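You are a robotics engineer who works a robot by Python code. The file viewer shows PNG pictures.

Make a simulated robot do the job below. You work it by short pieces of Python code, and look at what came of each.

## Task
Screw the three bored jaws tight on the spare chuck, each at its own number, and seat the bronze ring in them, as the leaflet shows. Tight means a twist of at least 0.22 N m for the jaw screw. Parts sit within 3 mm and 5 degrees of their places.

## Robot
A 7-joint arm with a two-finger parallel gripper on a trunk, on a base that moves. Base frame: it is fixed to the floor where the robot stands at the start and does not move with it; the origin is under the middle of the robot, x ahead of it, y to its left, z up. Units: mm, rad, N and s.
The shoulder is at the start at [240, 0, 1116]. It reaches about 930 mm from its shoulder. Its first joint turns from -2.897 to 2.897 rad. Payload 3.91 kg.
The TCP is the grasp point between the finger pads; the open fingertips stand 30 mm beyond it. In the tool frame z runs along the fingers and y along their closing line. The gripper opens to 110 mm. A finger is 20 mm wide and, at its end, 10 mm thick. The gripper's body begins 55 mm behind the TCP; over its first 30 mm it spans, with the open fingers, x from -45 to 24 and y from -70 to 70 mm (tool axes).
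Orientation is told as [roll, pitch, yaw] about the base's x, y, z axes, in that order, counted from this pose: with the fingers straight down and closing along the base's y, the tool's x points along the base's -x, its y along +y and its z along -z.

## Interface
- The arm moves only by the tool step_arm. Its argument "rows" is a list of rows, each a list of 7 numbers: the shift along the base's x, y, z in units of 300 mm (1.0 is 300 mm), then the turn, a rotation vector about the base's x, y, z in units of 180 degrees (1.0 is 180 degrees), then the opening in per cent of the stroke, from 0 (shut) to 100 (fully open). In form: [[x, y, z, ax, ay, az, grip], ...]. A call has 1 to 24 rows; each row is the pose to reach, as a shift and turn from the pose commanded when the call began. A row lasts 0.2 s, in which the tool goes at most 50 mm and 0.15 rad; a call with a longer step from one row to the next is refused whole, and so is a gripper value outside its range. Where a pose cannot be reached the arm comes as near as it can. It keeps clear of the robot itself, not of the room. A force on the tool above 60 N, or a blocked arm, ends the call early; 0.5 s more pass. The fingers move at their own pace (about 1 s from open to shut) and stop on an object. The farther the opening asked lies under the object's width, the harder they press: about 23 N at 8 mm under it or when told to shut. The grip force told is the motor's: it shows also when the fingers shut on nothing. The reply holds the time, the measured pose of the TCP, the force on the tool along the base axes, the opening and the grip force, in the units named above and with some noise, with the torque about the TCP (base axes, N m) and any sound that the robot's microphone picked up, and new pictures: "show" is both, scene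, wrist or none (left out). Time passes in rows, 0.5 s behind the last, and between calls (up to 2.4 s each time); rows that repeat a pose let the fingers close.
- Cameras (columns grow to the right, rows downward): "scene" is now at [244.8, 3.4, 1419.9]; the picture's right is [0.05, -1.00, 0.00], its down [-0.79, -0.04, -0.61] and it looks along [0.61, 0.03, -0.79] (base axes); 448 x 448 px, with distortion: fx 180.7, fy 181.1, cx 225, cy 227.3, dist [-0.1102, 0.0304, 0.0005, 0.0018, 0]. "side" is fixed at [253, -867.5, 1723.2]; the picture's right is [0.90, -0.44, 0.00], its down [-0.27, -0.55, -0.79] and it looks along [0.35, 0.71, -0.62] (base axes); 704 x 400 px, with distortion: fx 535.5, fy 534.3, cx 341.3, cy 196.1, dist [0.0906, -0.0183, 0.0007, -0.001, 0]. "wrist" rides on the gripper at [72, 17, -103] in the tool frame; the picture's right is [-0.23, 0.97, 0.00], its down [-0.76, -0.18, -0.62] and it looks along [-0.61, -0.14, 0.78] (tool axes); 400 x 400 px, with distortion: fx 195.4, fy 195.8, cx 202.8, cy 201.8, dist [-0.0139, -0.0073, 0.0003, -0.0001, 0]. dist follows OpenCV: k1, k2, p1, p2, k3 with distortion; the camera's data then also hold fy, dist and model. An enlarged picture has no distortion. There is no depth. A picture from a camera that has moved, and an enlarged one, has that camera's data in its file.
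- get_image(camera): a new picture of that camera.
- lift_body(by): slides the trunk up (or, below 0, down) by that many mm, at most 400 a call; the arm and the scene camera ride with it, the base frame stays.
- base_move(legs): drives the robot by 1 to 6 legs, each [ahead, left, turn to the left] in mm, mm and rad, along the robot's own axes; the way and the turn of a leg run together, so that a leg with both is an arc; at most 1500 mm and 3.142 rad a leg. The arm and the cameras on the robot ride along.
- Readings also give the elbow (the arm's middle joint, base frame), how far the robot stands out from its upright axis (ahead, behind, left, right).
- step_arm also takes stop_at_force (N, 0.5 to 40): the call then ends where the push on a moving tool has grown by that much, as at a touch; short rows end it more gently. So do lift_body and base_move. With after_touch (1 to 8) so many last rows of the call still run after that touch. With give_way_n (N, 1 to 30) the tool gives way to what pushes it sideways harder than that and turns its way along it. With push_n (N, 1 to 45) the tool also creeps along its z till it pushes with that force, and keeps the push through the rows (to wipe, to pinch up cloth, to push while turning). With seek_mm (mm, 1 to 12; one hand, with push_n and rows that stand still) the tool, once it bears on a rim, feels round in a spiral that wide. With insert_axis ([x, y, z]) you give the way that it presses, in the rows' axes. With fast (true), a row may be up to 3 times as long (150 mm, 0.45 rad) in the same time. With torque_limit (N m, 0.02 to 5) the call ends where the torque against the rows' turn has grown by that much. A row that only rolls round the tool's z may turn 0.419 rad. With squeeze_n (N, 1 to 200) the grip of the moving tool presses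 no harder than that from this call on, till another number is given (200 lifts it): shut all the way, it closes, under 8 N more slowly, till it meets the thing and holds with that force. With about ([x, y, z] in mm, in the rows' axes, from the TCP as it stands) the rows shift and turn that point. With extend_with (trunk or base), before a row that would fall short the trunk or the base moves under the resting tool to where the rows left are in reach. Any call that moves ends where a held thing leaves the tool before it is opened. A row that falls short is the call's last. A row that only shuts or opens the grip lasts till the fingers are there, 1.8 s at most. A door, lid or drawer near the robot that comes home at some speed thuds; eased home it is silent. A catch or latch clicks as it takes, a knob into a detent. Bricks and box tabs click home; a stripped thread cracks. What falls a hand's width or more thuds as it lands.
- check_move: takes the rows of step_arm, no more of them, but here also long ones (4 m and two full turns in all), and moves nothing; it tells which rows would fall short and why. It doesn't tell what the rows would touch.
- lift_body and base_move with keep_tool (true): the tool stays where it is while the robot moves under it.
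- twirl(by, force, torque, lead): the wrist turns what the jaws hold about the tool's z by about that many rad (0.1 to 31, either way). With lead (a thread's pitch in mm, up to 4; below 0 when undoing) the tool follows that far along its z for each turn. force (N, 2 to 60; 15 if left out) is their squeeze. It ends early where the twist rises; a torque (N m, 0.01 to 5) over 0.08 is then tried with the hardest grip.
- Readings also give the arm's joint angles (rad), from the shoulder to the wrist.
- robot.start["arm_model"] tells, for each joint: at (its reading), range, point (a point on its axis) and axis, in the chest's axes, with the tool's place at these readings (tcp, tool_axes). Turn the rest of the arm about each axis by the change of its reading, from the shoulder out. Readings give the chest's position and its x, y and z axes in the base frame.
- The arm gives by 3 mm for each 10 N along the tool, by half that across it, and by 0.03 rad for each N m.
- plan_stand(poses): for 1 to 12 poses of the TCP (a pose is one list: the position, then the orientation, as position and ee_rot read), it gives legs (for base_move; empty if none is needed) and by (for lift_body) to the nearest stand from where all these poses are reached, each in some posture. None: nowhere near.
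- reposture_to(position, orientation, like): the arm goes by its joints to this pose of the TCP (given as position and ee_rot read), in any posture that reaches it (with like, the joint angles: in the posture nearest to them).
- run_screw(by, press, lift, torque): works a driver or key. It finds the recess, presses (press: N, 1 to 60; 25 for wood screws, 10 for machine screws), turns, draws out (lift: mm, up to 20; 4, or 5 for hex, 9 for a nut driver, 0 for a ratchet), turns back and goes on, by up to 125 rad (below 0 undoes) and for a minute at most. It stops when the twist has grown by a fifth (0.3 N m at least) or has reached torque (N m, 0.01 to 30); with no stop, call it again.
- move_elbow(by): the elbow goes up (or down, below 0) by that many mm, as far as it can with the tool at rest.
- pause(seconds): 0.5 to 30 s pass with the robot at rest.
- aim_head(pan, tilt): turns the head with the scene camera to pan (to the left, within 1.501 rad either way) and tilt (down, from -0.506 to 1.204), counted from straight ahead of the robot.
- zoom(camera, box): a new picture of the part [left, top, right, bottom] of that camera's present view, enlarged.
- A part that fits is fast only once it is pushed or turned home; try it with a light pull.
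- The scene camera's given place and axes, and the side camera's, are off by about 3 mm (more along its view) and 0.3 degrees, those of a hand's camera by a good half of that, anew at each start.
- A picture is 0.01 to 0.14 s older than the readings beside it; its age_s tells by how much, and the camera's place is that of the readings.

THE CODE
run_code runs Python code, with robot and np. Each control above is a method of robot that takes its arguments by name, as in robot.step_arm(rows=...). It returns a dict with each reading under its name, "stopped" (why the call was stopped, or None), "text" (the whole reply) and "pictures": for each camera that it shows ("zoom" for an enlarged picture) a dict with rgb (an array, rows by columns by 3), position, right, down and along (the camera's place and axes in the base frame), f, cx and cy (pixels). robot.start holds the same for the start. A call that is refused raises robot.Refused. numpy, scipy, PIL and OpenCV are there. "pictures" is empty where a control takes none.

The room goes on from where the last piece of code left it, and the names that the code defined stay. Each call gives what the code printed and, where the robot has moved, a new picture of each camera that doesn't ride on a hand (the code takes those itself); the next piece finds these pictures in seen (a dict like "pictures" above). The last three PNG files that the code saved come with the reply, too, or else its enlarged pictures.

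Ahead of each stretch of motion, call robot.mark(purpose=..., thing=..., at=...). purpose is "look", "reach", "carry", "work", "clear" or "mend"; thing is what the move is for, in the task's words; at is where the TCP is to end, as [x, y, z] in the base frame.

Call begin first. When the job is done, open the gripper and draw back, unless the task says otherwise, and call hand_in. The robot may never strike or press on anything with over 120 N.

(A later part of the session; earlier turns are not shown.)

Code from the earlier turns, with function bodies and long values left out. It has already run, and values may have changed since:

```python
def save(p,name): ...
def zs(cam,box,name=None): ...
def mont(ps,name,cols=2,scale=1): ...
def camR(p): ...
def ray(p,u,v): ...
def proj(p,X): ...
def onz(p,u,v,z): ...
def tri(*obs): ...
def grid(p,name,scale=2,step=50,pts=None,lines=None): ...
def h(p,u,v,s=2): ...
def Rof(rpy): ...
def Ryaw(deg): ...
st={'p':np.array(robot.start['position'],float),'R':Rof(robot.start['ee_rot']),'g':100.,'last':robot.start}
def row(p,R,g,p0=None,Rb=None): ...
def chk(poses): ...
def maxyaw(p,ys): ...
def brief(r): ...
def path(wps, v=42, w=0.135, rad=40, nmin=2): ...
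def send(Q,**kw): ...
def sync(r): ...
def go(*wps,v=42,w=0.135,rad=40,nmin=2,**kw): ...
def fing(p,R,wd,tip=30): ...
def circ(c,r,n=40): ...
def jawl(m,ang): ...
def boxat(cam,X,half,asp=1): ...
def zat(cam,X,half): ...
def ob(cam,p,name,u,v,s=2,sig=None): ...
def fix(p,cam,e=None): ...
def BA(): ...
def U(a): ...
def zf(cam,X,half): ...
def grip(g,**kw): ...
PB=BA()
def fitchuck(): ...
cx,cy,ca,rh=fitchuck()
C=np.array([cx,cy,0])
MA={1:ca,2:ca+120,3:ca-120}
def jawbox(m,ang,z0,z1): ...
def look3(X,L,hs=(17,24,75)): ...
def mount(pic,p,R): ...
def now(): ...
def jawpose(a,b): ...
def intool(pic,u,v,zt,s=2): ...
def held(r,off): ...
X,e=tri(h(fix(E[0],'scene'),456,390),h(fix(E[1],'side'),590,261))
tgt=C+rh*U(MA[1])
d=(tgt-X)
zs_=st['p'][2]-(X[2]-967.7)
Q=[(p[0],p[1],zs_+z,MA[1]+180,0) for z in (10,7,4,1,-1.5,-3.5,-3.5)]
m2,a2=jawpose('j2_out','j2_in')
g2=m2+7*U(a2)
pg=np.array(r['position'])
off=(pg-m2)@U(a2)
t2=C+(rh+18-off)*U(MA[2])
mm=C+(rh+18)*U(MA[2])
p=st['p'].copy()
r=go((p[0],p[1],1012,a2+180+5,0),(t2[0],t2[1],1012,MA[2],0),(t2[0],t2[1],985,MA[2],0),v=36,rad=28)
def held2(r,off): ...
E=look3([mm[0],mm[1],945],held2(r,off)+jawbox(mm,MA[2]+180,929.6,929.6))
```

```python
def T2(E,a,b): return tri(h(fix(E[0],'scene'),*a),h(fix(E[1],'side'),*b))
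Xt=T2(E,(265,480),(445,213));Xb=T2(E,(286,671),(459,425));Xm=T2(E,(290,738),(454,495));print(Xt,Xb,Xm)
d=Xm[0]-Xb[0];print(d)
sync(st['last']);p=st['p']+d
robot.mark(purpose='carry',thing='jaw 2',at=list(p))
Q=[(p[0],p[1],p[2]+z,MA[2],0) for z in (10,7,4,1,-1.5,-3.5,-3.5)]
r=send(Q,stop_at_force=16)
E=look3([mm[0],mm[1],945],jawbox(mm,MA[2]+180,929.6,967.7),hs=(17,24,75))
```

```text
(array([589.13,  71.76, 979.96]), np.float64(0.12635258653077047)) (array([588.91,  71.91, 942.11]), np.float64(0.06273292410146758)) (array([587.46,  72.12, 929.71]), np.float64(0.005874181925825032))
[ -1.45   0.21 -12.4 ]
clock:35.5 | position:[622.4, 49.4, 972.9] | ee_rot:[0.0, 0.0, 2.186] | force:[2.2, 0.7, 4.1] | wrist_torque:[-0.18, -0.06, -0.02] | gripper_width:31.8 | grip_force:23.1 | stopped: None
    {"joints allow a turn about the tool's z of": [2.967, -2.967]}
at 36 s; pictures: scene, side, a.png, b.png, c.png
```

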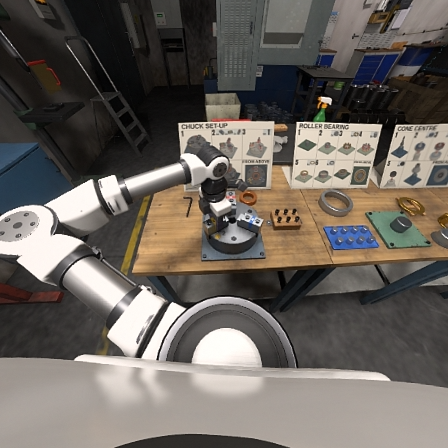

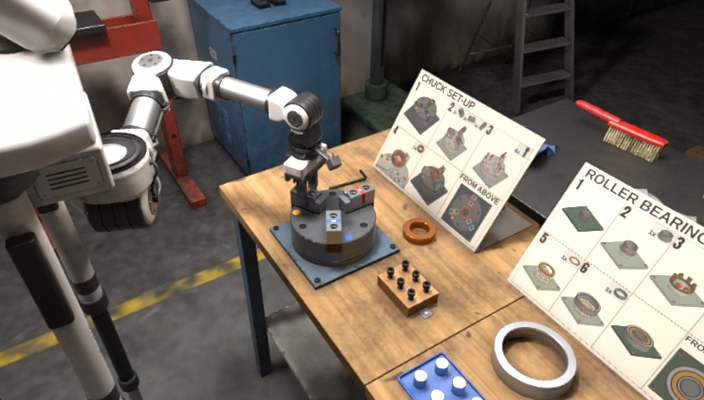

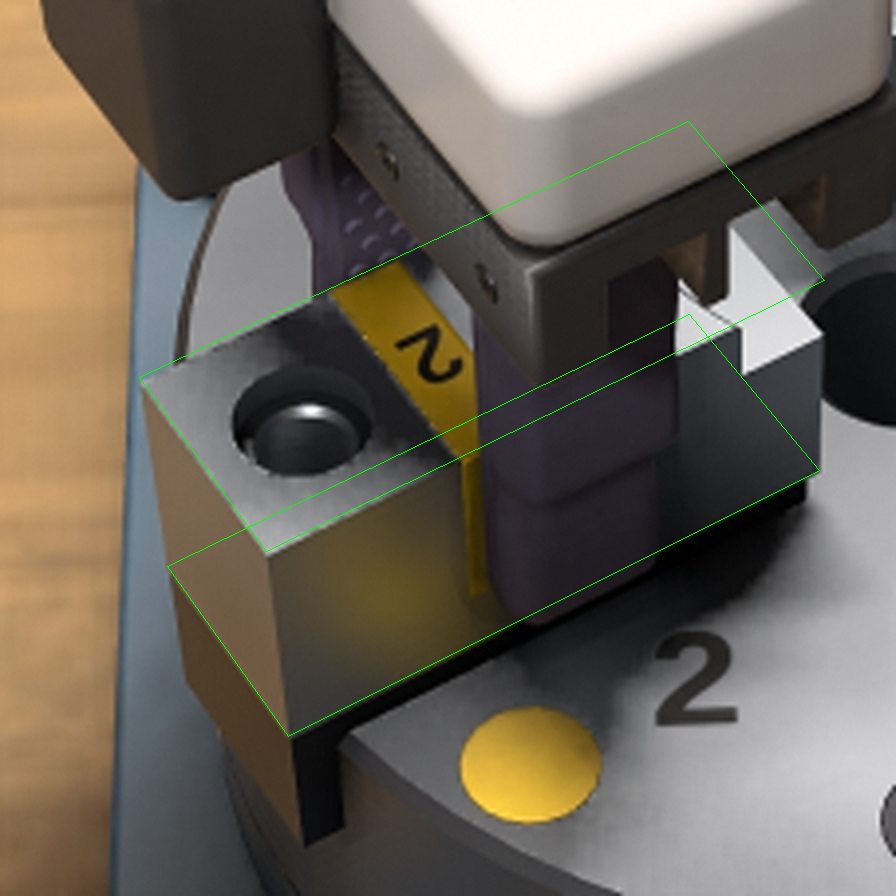

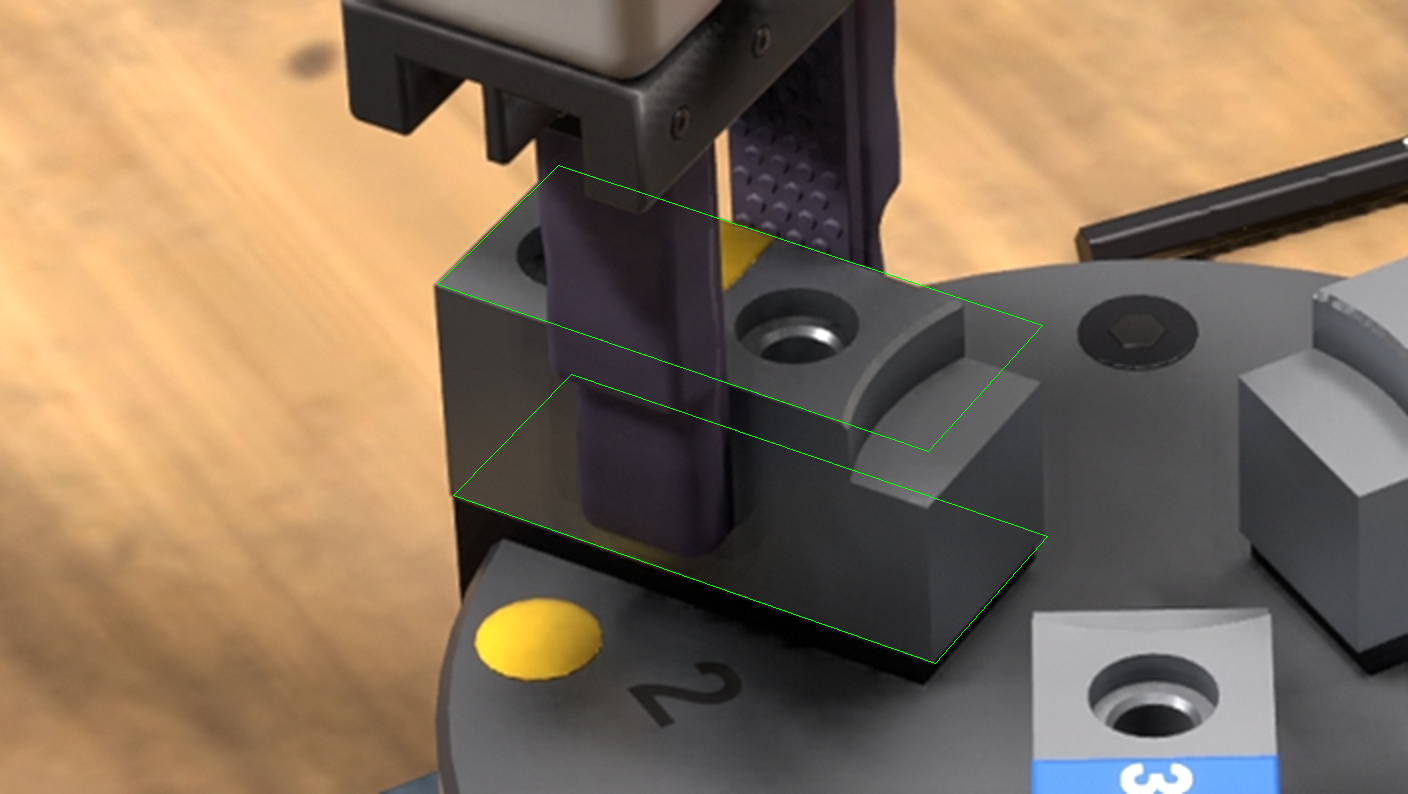

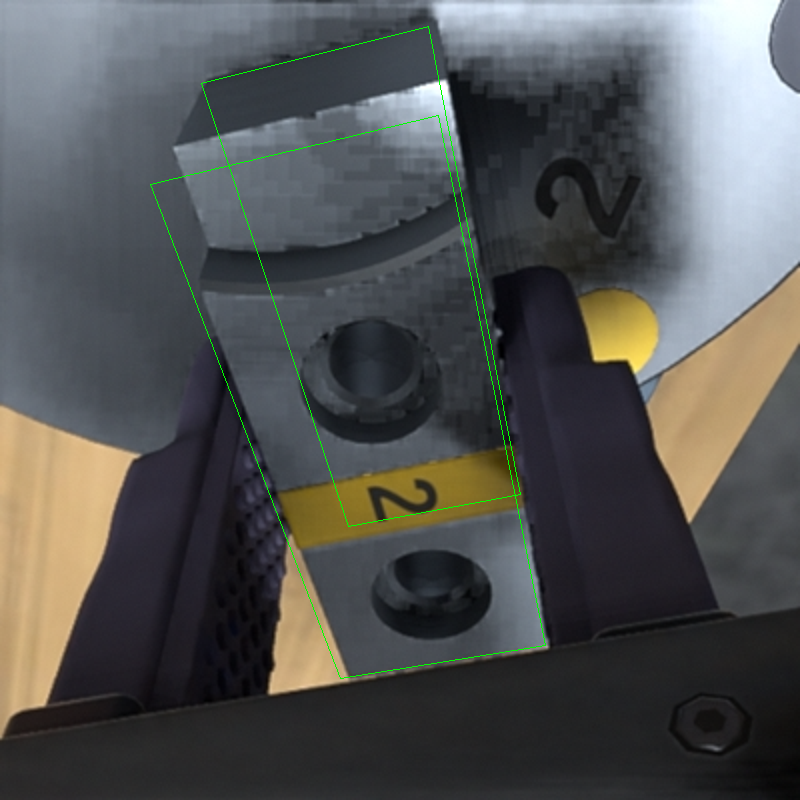

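```python
SC=[PB['s%d'%i].copy() for i in range(6)];print(np.array(SC))
zs0=np.mean([s[2] for s in SC])
robot.mark(purpose='clear',thing='jaw 2',at=[622.4,49.4,1025])
r=grip(46)
s=SC[3]
robot.mark(purpose='reach',thing='jaw screw',at=[s[0],s[1],zs0+22])
p=st['p'].copy()
r=go((p[0],p[1],1030,st['yaw'],46),(s[0],s[1],1030,95.5,28),(s[0],s[1],938,95.5,28),rad=45)
print(*now())
def scl(s): return [circ(s,8),circ(s-[0,0,10],8)]
E=look3(s+[0,0,5],scl(s)+fing(np.array(r['position']),Rof(r['ee_rot']),r['gripper_width']),hs=(12,17,55))
```

```text
[[ 747.86 -186.1   892.9 ]
 [ 751.16 -222.12  893.03]
 [ 754.74 -257.77  892.57]
 [ 707.86 -189.9   892.92]
 [ 711.3  -225.53  893.32]
 [ 714.66 -261.67  893.17]]
clock:36.7 | position:[622.5, 49.3, 973.1] | ee_rot:[-0.002, -0.003, 2.188] | force:[0.0, -0.6, 0.6] | wrist_torque:[0.01, -0.01, 0.0] | gripper_width:51.0 | grip_force:0.1 | stopped: None
    {'mean force': [0.31, 0.2, -1.5], "joints allow a turn about the tool's z of": [2.967, -2.793]}
clock:39.6 | position:[705.7, -192.7, 936.8] | ee_rot:[0.003, 0.003, 1.666] | force:[-0.1, -0.5, -0.1] | wrist_torque:[-0.01, 0.05, 0.01] | gripper_width:31.1 | grip_force:0.0 | stopped: None
    {"joints allow a turn about the tool's z of": [2.793, -3.316]}
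[ 705.24 -193.24  937.95] [0.   0.   1.67]
at 40 s; pictures: scene, side, a.png, b.png, c.png
```

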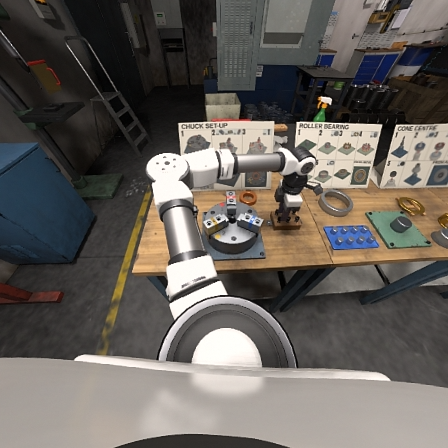

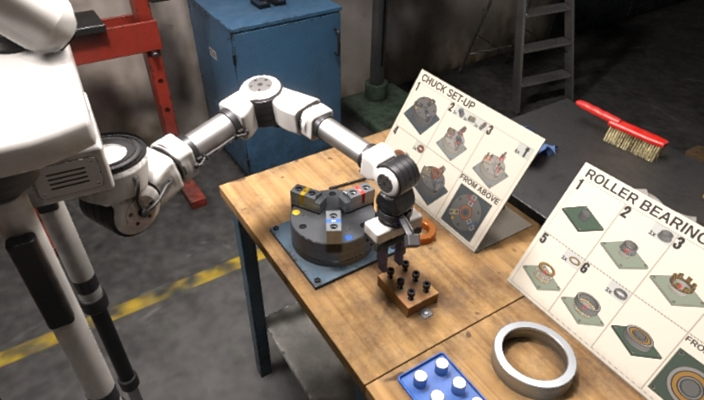

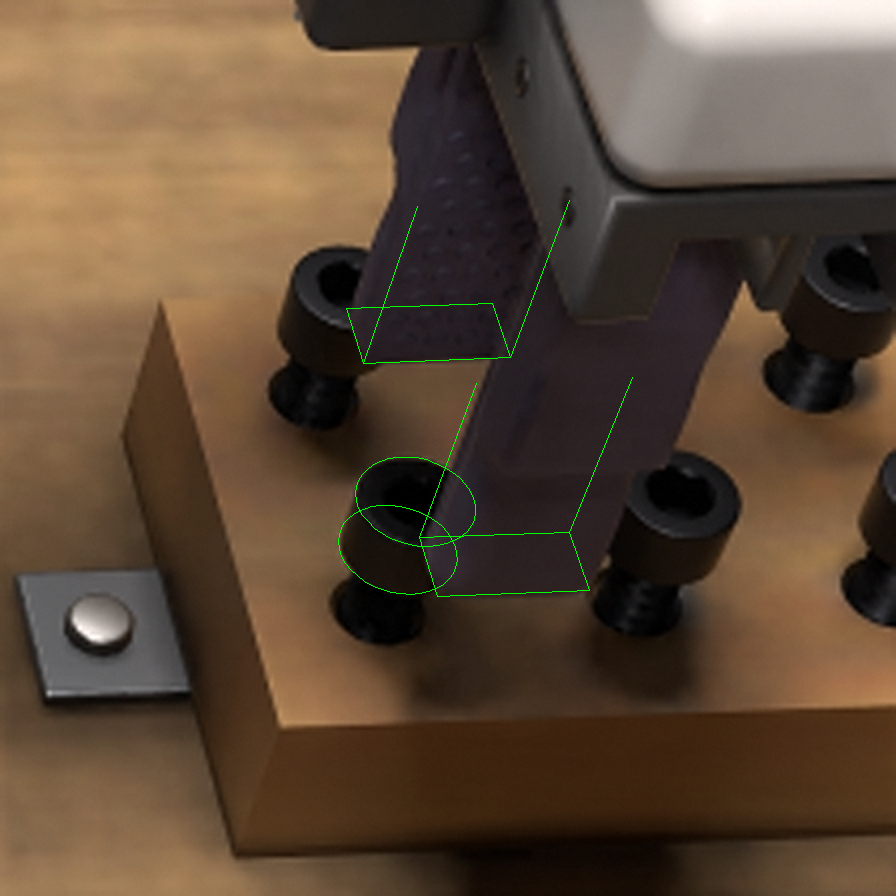

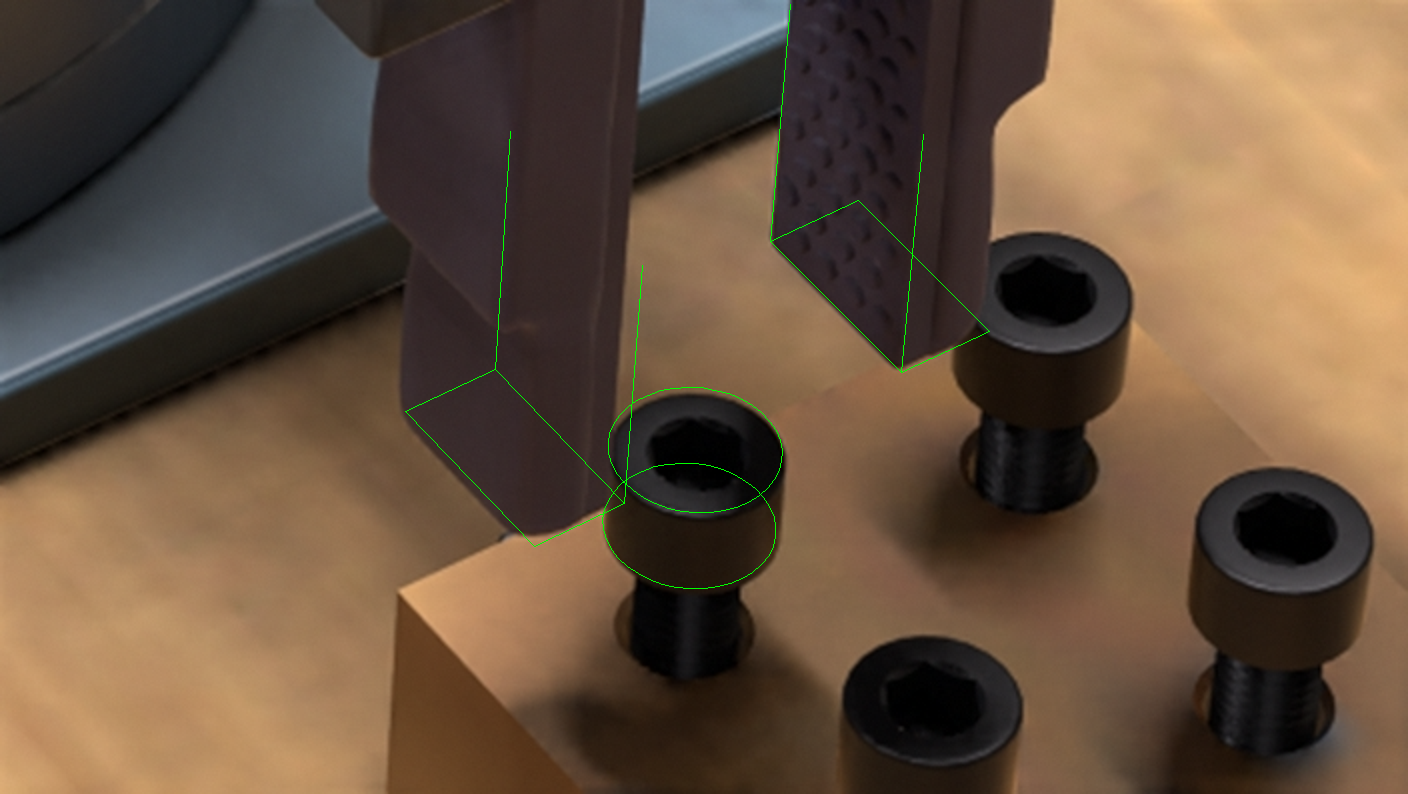

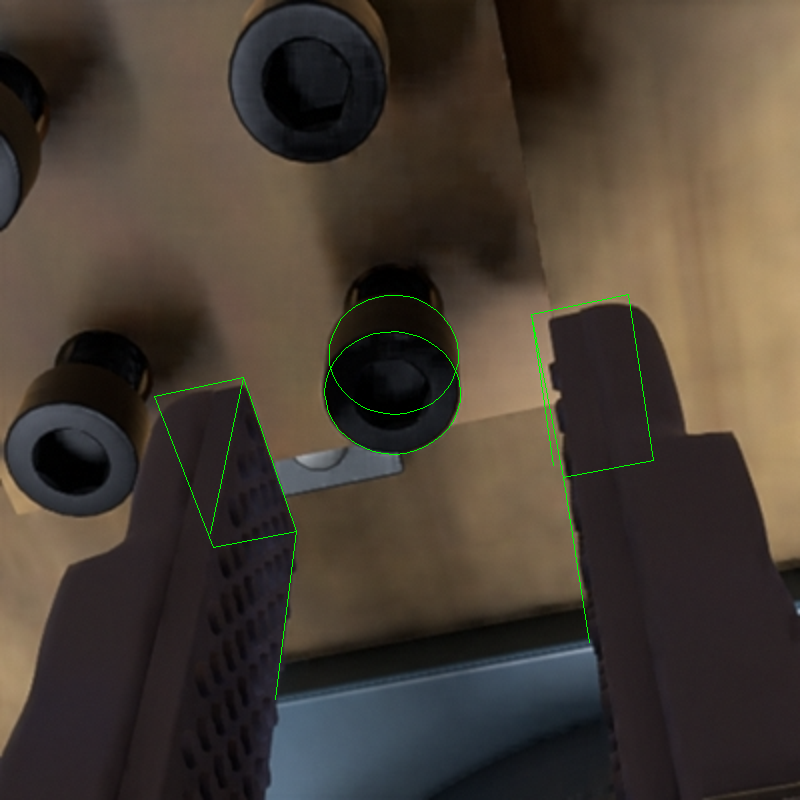

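```python
st['p']=np.array([705.26,-190.4,937.8])   # the commanded pose, summed up from all rows so far
r=go((s[0],s[1],926,95.5,27),(s[0],s[1],915.3,95.5,26),v=10,rad=5)
print(*now())
E=look3(s+[0,0,0],scl(s)+fing(np.array(r['position']),Rof(r['ee_rot']),r['gripper_width']),hs=(12,17,55))
```

```text
clock:41.1 | position:[709.6, -191.0, 914.1] | ee_rot:[0.003, 0.003, 1.666] | force:[-1.0, -0.6, -0.7] | wrist_torque:[-0.01, 0.01, 0.0] | gripper_width:28.9 | grip_force:0.0 | stopped: None
    {"joints allow a turn about the tool's z of": [2.793, -3.316]}
[ 709.75 -193.03  915.25] [0.01 0.   1.66]
at 41 s; pictures: scene, side, a.png, b.png, c.png
```

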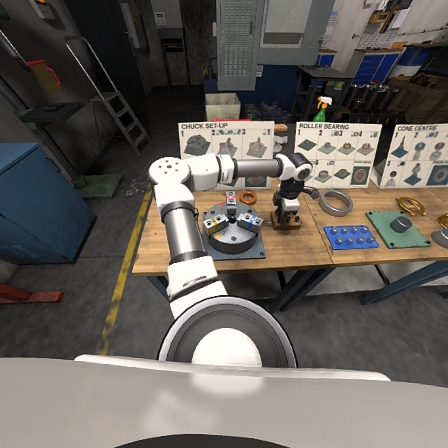

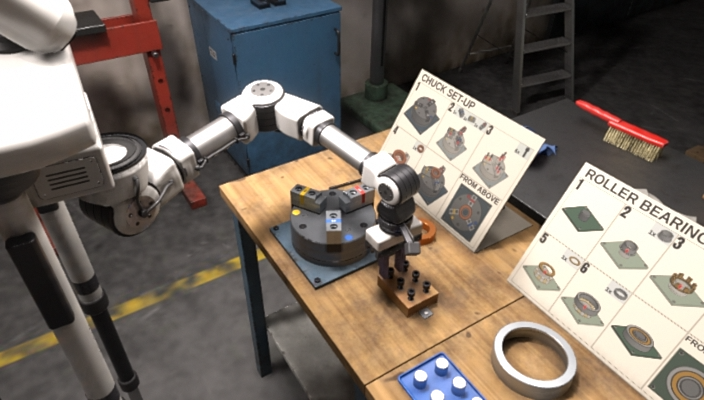

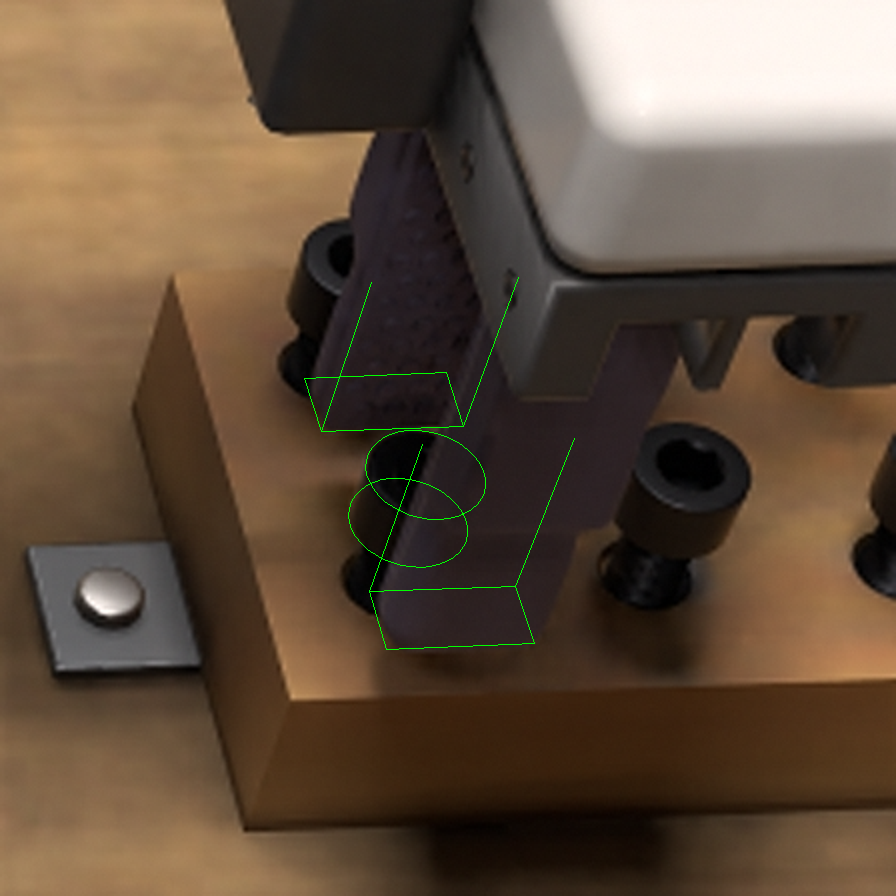

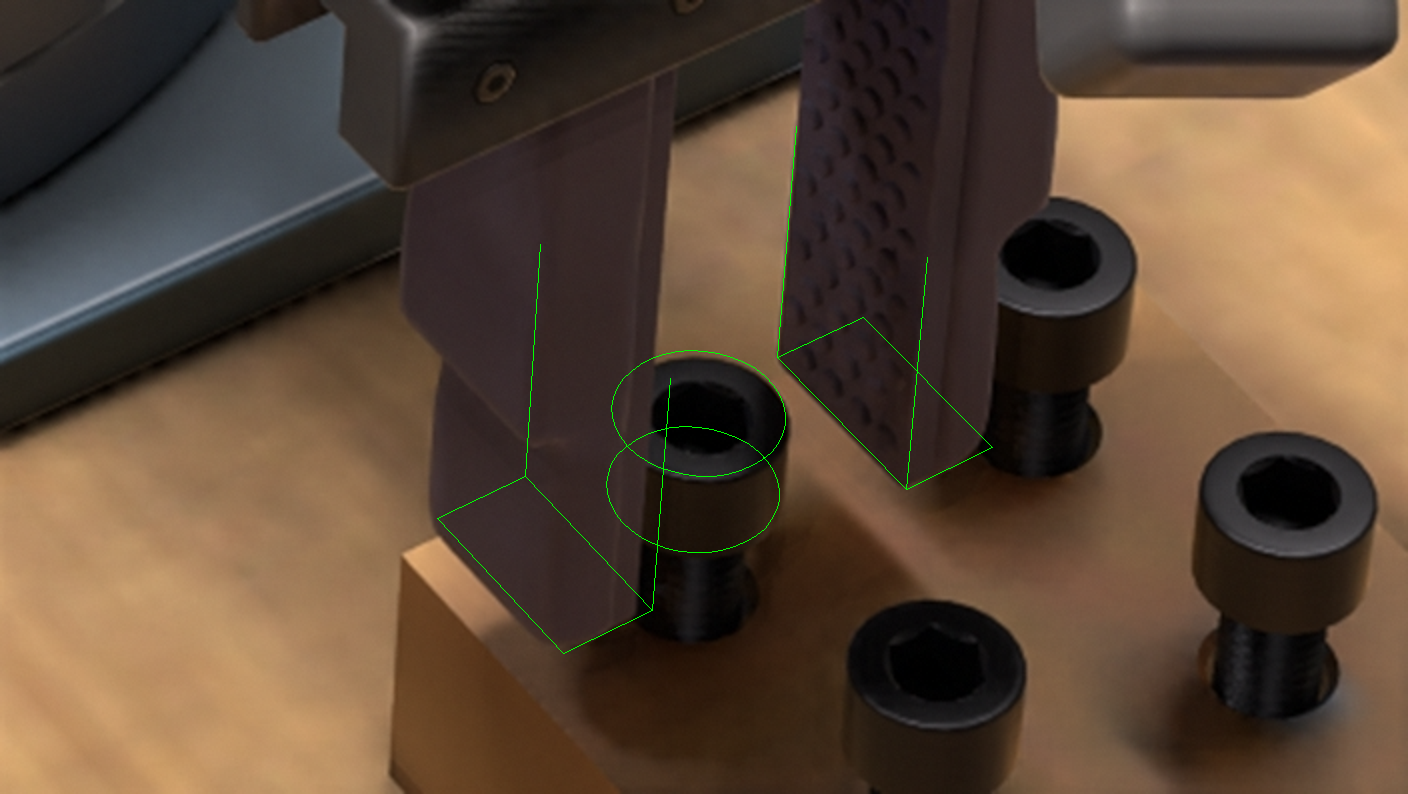

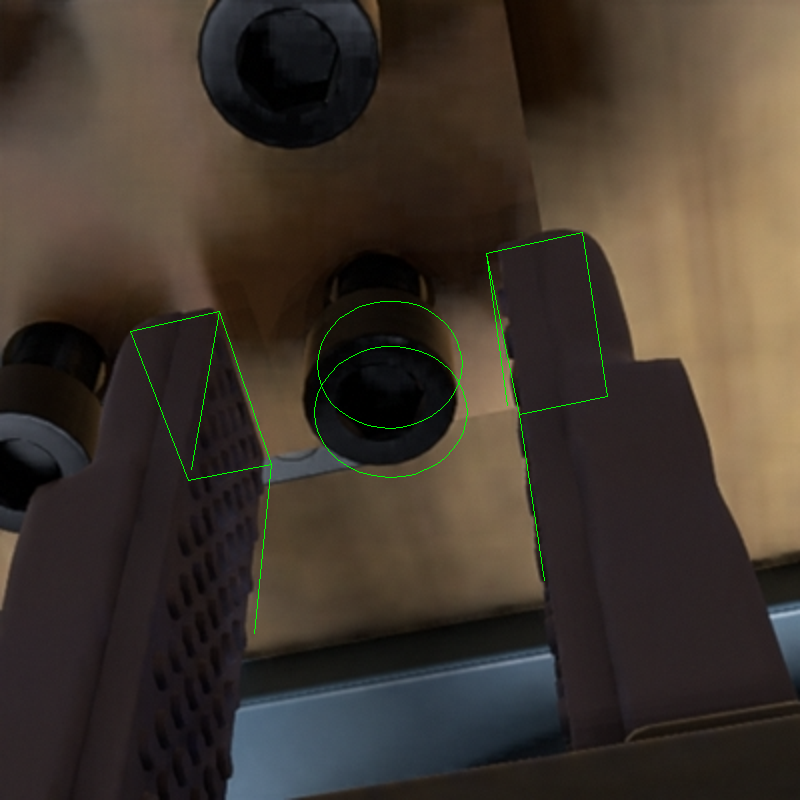

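```python
o=intool(E[2],381,398,21.6);print(o)
d=Ryaw(95.5)@np.array([o[0],o[1],0]);print(d)
d=(d+(s-np.array(r['position']))*[1,1,0])/2;print(d)
q=np.r_[st['p']+d+[0,0,.5],95.5]
r=send([np.r_[q,22],np.r_[q,0],np.r_[q,0],np.r_[q,0]])
print(*now())
E=look3(s+[0,0,0],scl(s)+fing(np.array(r['position']),Rof(r['ee_rot']),r['gripper_width']),hs=(12,17,55))
```

```text
[-0.76  1.02 21.6 ]
[-1.09  0.66  0.  ]
[-1.42  0.88  0.  ]
clock:42.2 | position:[706.9, -189.8, 914.0] | ee_rot:[0.003, 0.002, 1.666] | force:[-0.2, -0.1, -0.3] | wrist_torque:[0.01, 0.02, 0.0] | gripper_width:15.3 | grip_force:23.2 | stopped: None
    {'mean force': [0.1, 0.19, 0.17], "joints allow a turn about the tool's z of": [2.793, -3.316]}
[ 707.26 -192.31  915.71] [0.01 0.   1.67]
at 42 s; pictures: scene, side, a.png, b.png, c.png
```

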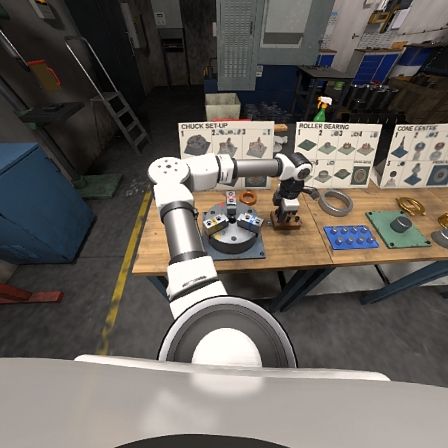

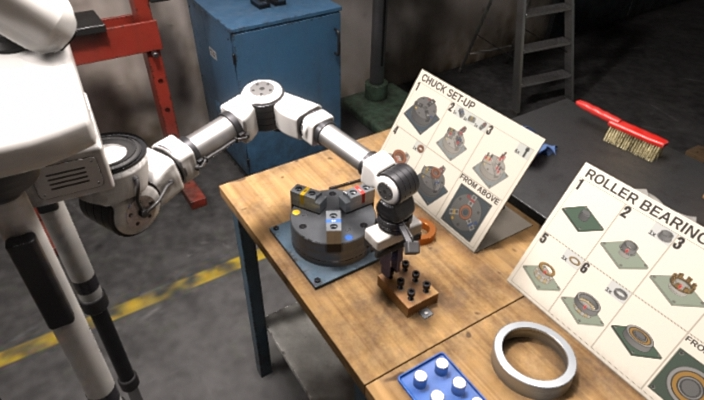

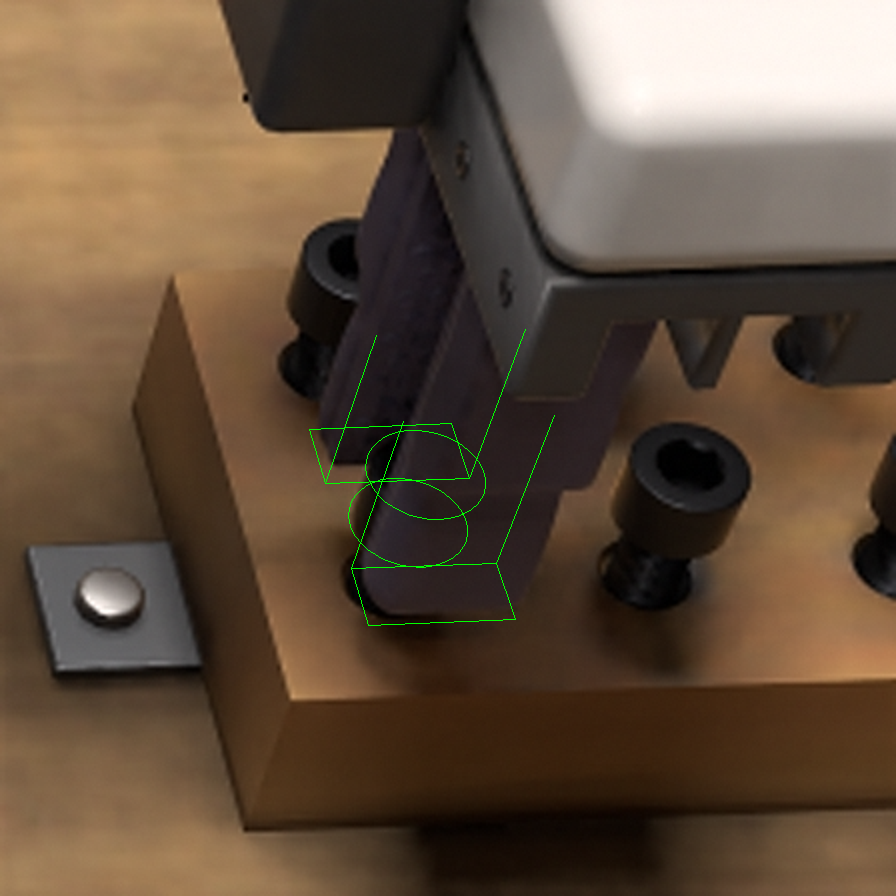

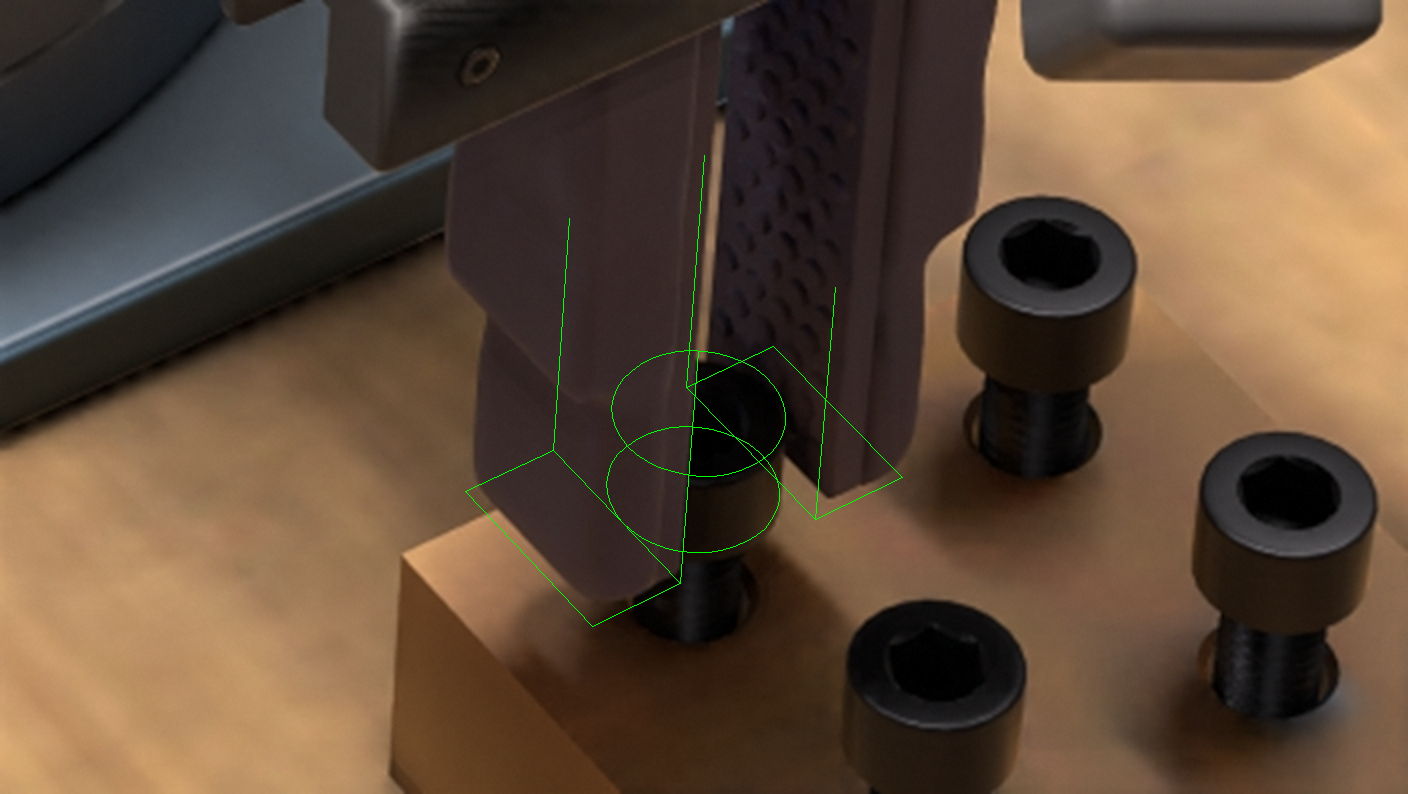

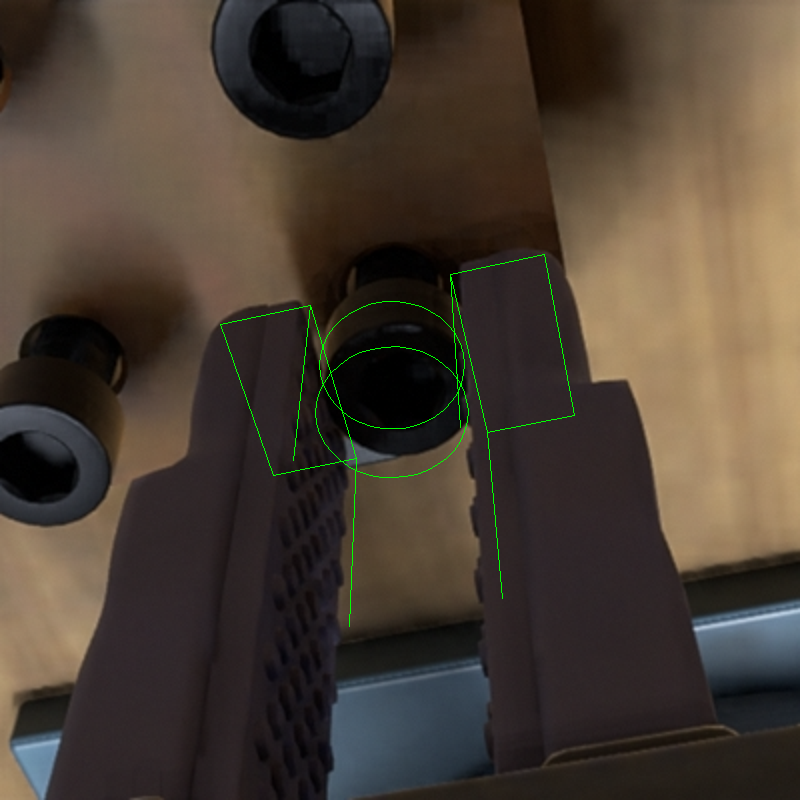

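```python
H={(j,k):C+(rh+36*k)*U(MA[j])+[0,0,967.7] for j in(1,2,3) for k in(0,1)}
hole=H[3,1];print(hole)
robot.mark(purpose='carry',thing='jaw screw',at=[hole[0],hole[1],1002])
p=st['p'].copy()
r=go((p[0],p[1],1068,95.5,0),(hole[0],hole[1],1068,95.5,0),(hole[0],hole[1],1050,95.5,0),v=32,rad=40)
print(*now())
def scr(p,zt=22.7,L=50): 
    t=np.array(p)-[0,0,zt];return [circ(t-[0,0,10],8),circ(t-[0,0,L],5)]
E=look3(hole+[0,0,25],scr(st['p'])+[circ(hole,9)],hs=(14,22,60))
```

```text
[622.65 -87.23 967.7 ]
clock:44.8 | position:[623.3, -85.7, 1048.8] | ee_rot:[0.005, 0.003, 1.666] | force:[-0.8, 0.4, 0.3] | wrist_torque:[0.02, -0.01, 0.0] | gripper_width:15.3 | grip_force:22.8 | stopped: None
    {"joints allow a turn about the tool's z of": [2.793, -3.316]}
[ 624.17  -88.03 1051.22] [0.01 0.   1.67]
at 45 s; pictures: scene, side, a.png, b.png, c.png
```

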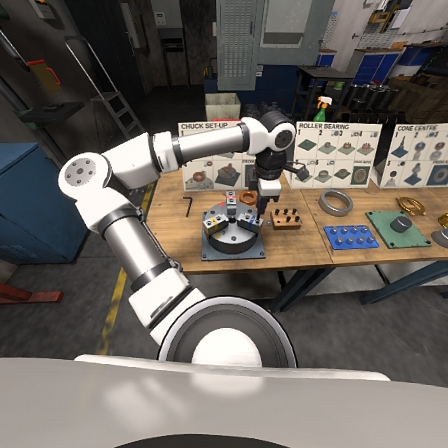

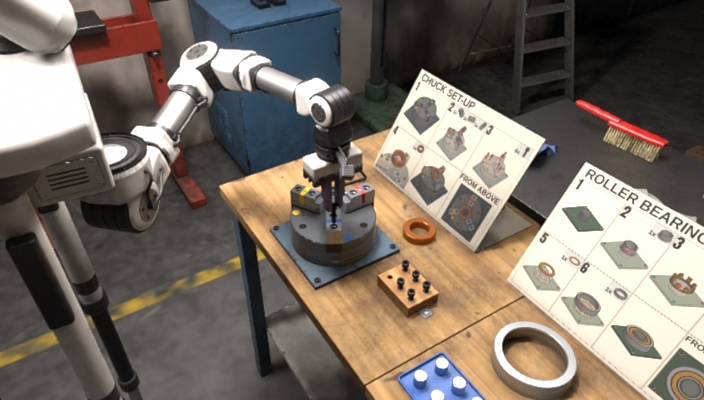

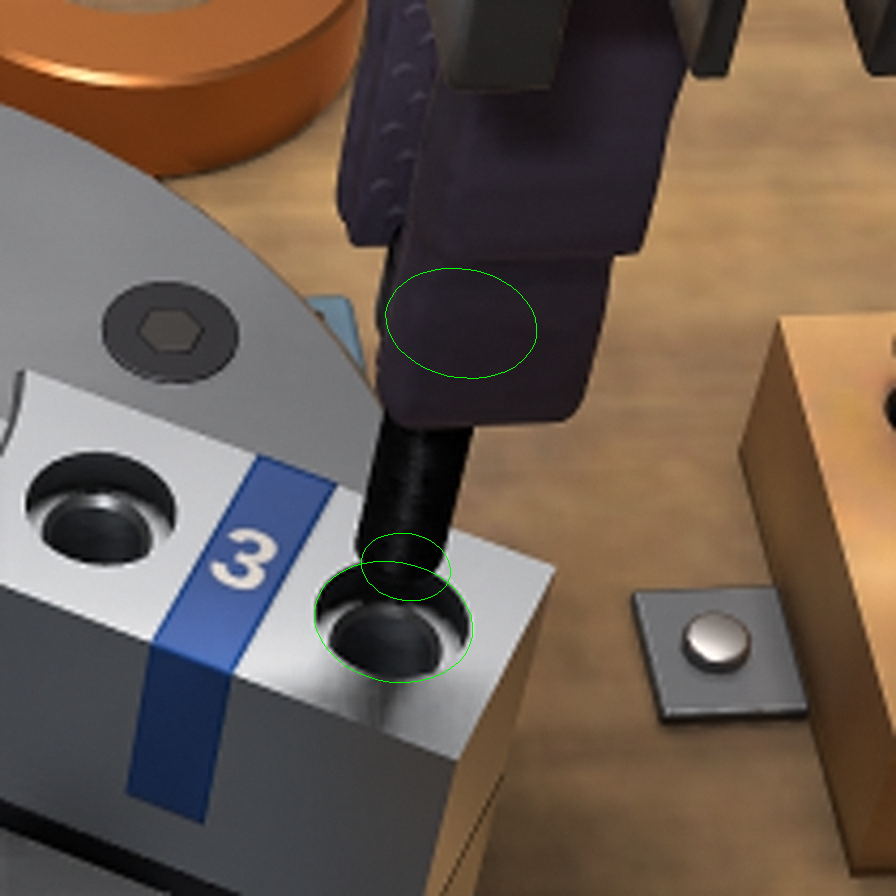

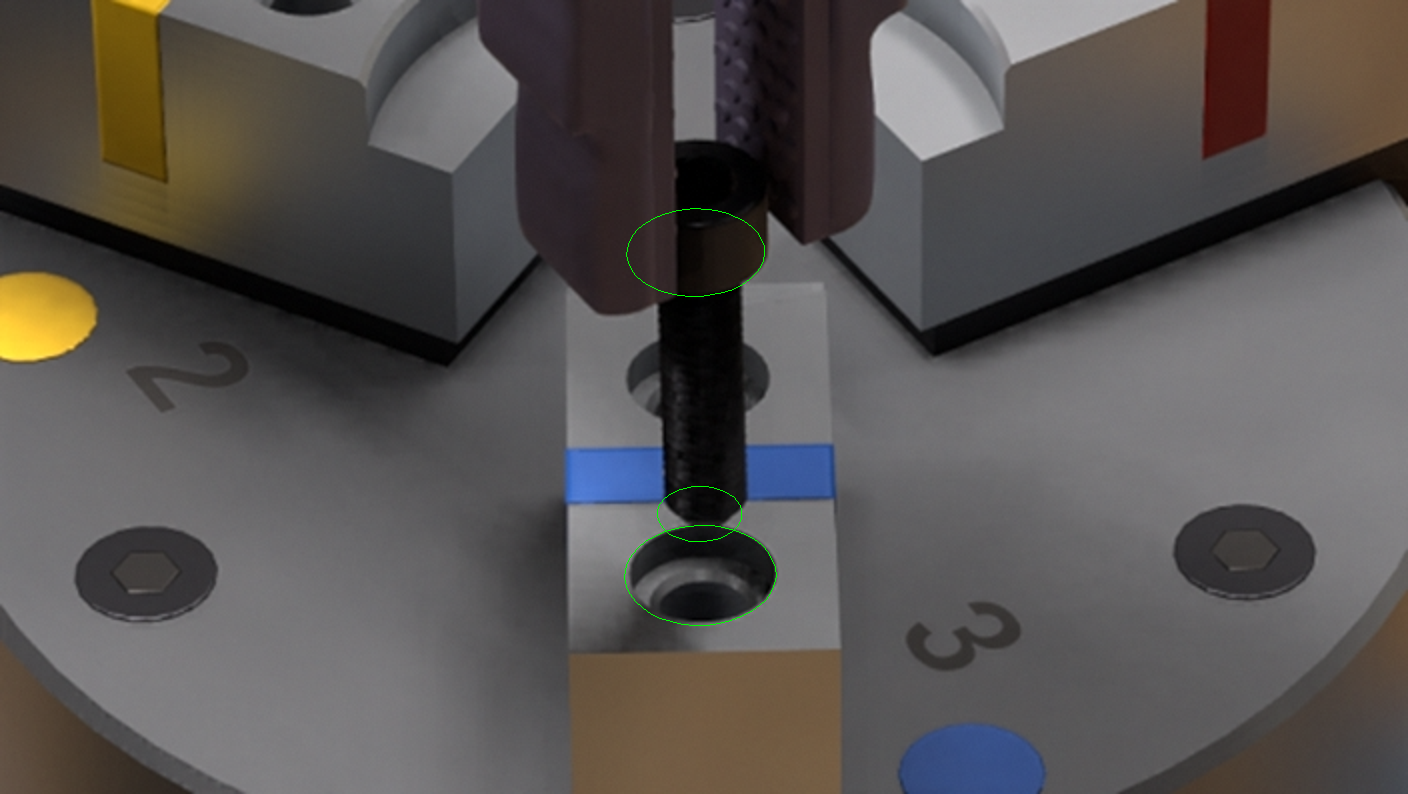

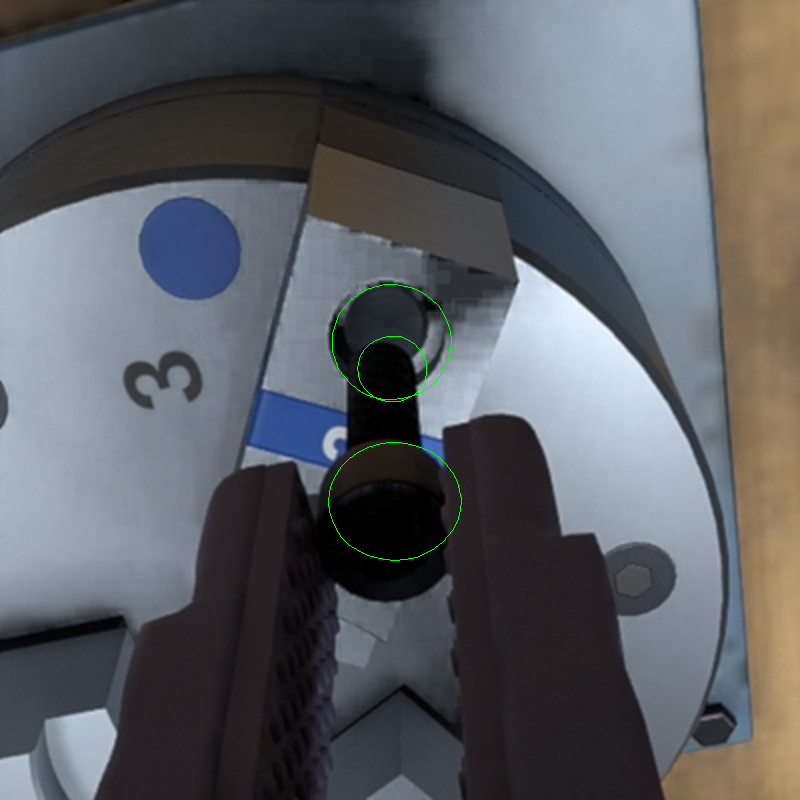

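```python
p=st['p']+[-0.7,-0.2,0]
Q=[(p[0],p[1],z,95.5,0) for z in (1045,1040,1035,1030,1025,1020,1015,1010,1006,1003,1000,998,996)]
r=send(Q,stop_at_force=5)
print(*now())
E=look3(hole+[0,0,8],[circ(hole,9)]+fing(np.array(r['position']),Rof(r['ee_rot']),r['gripper_width']),hs=(12,14,60))
```

```text
clock:47.8 | position:[623.1, -88.0, 1001.8] | ee_rot:[0.003, 0.003, 1.666] | force:[-0.1, 0.1, 0.5] | wrist_torque:[0.0, -0.02, -0.02] | gripper_width:15.3 | grip_force:22.7 | stopped: stopped in row 12: the force on the tool changed by as much as was asked; the commanded pose now lies on the row's line, as far along as the tool got
    {"joints allow a turn about the tool's z of": [2.793, -3.316], 'stopped in row 12': "the force on the tool changed by as much as was asked; the commanded pose now lies on the row's line, as far along as the tool got"}
[ 622.9   -88.31 1002.36] [0.   0.   1.67]
at 48 s; pictures: scene, side, a.png, b.png, c.png
```

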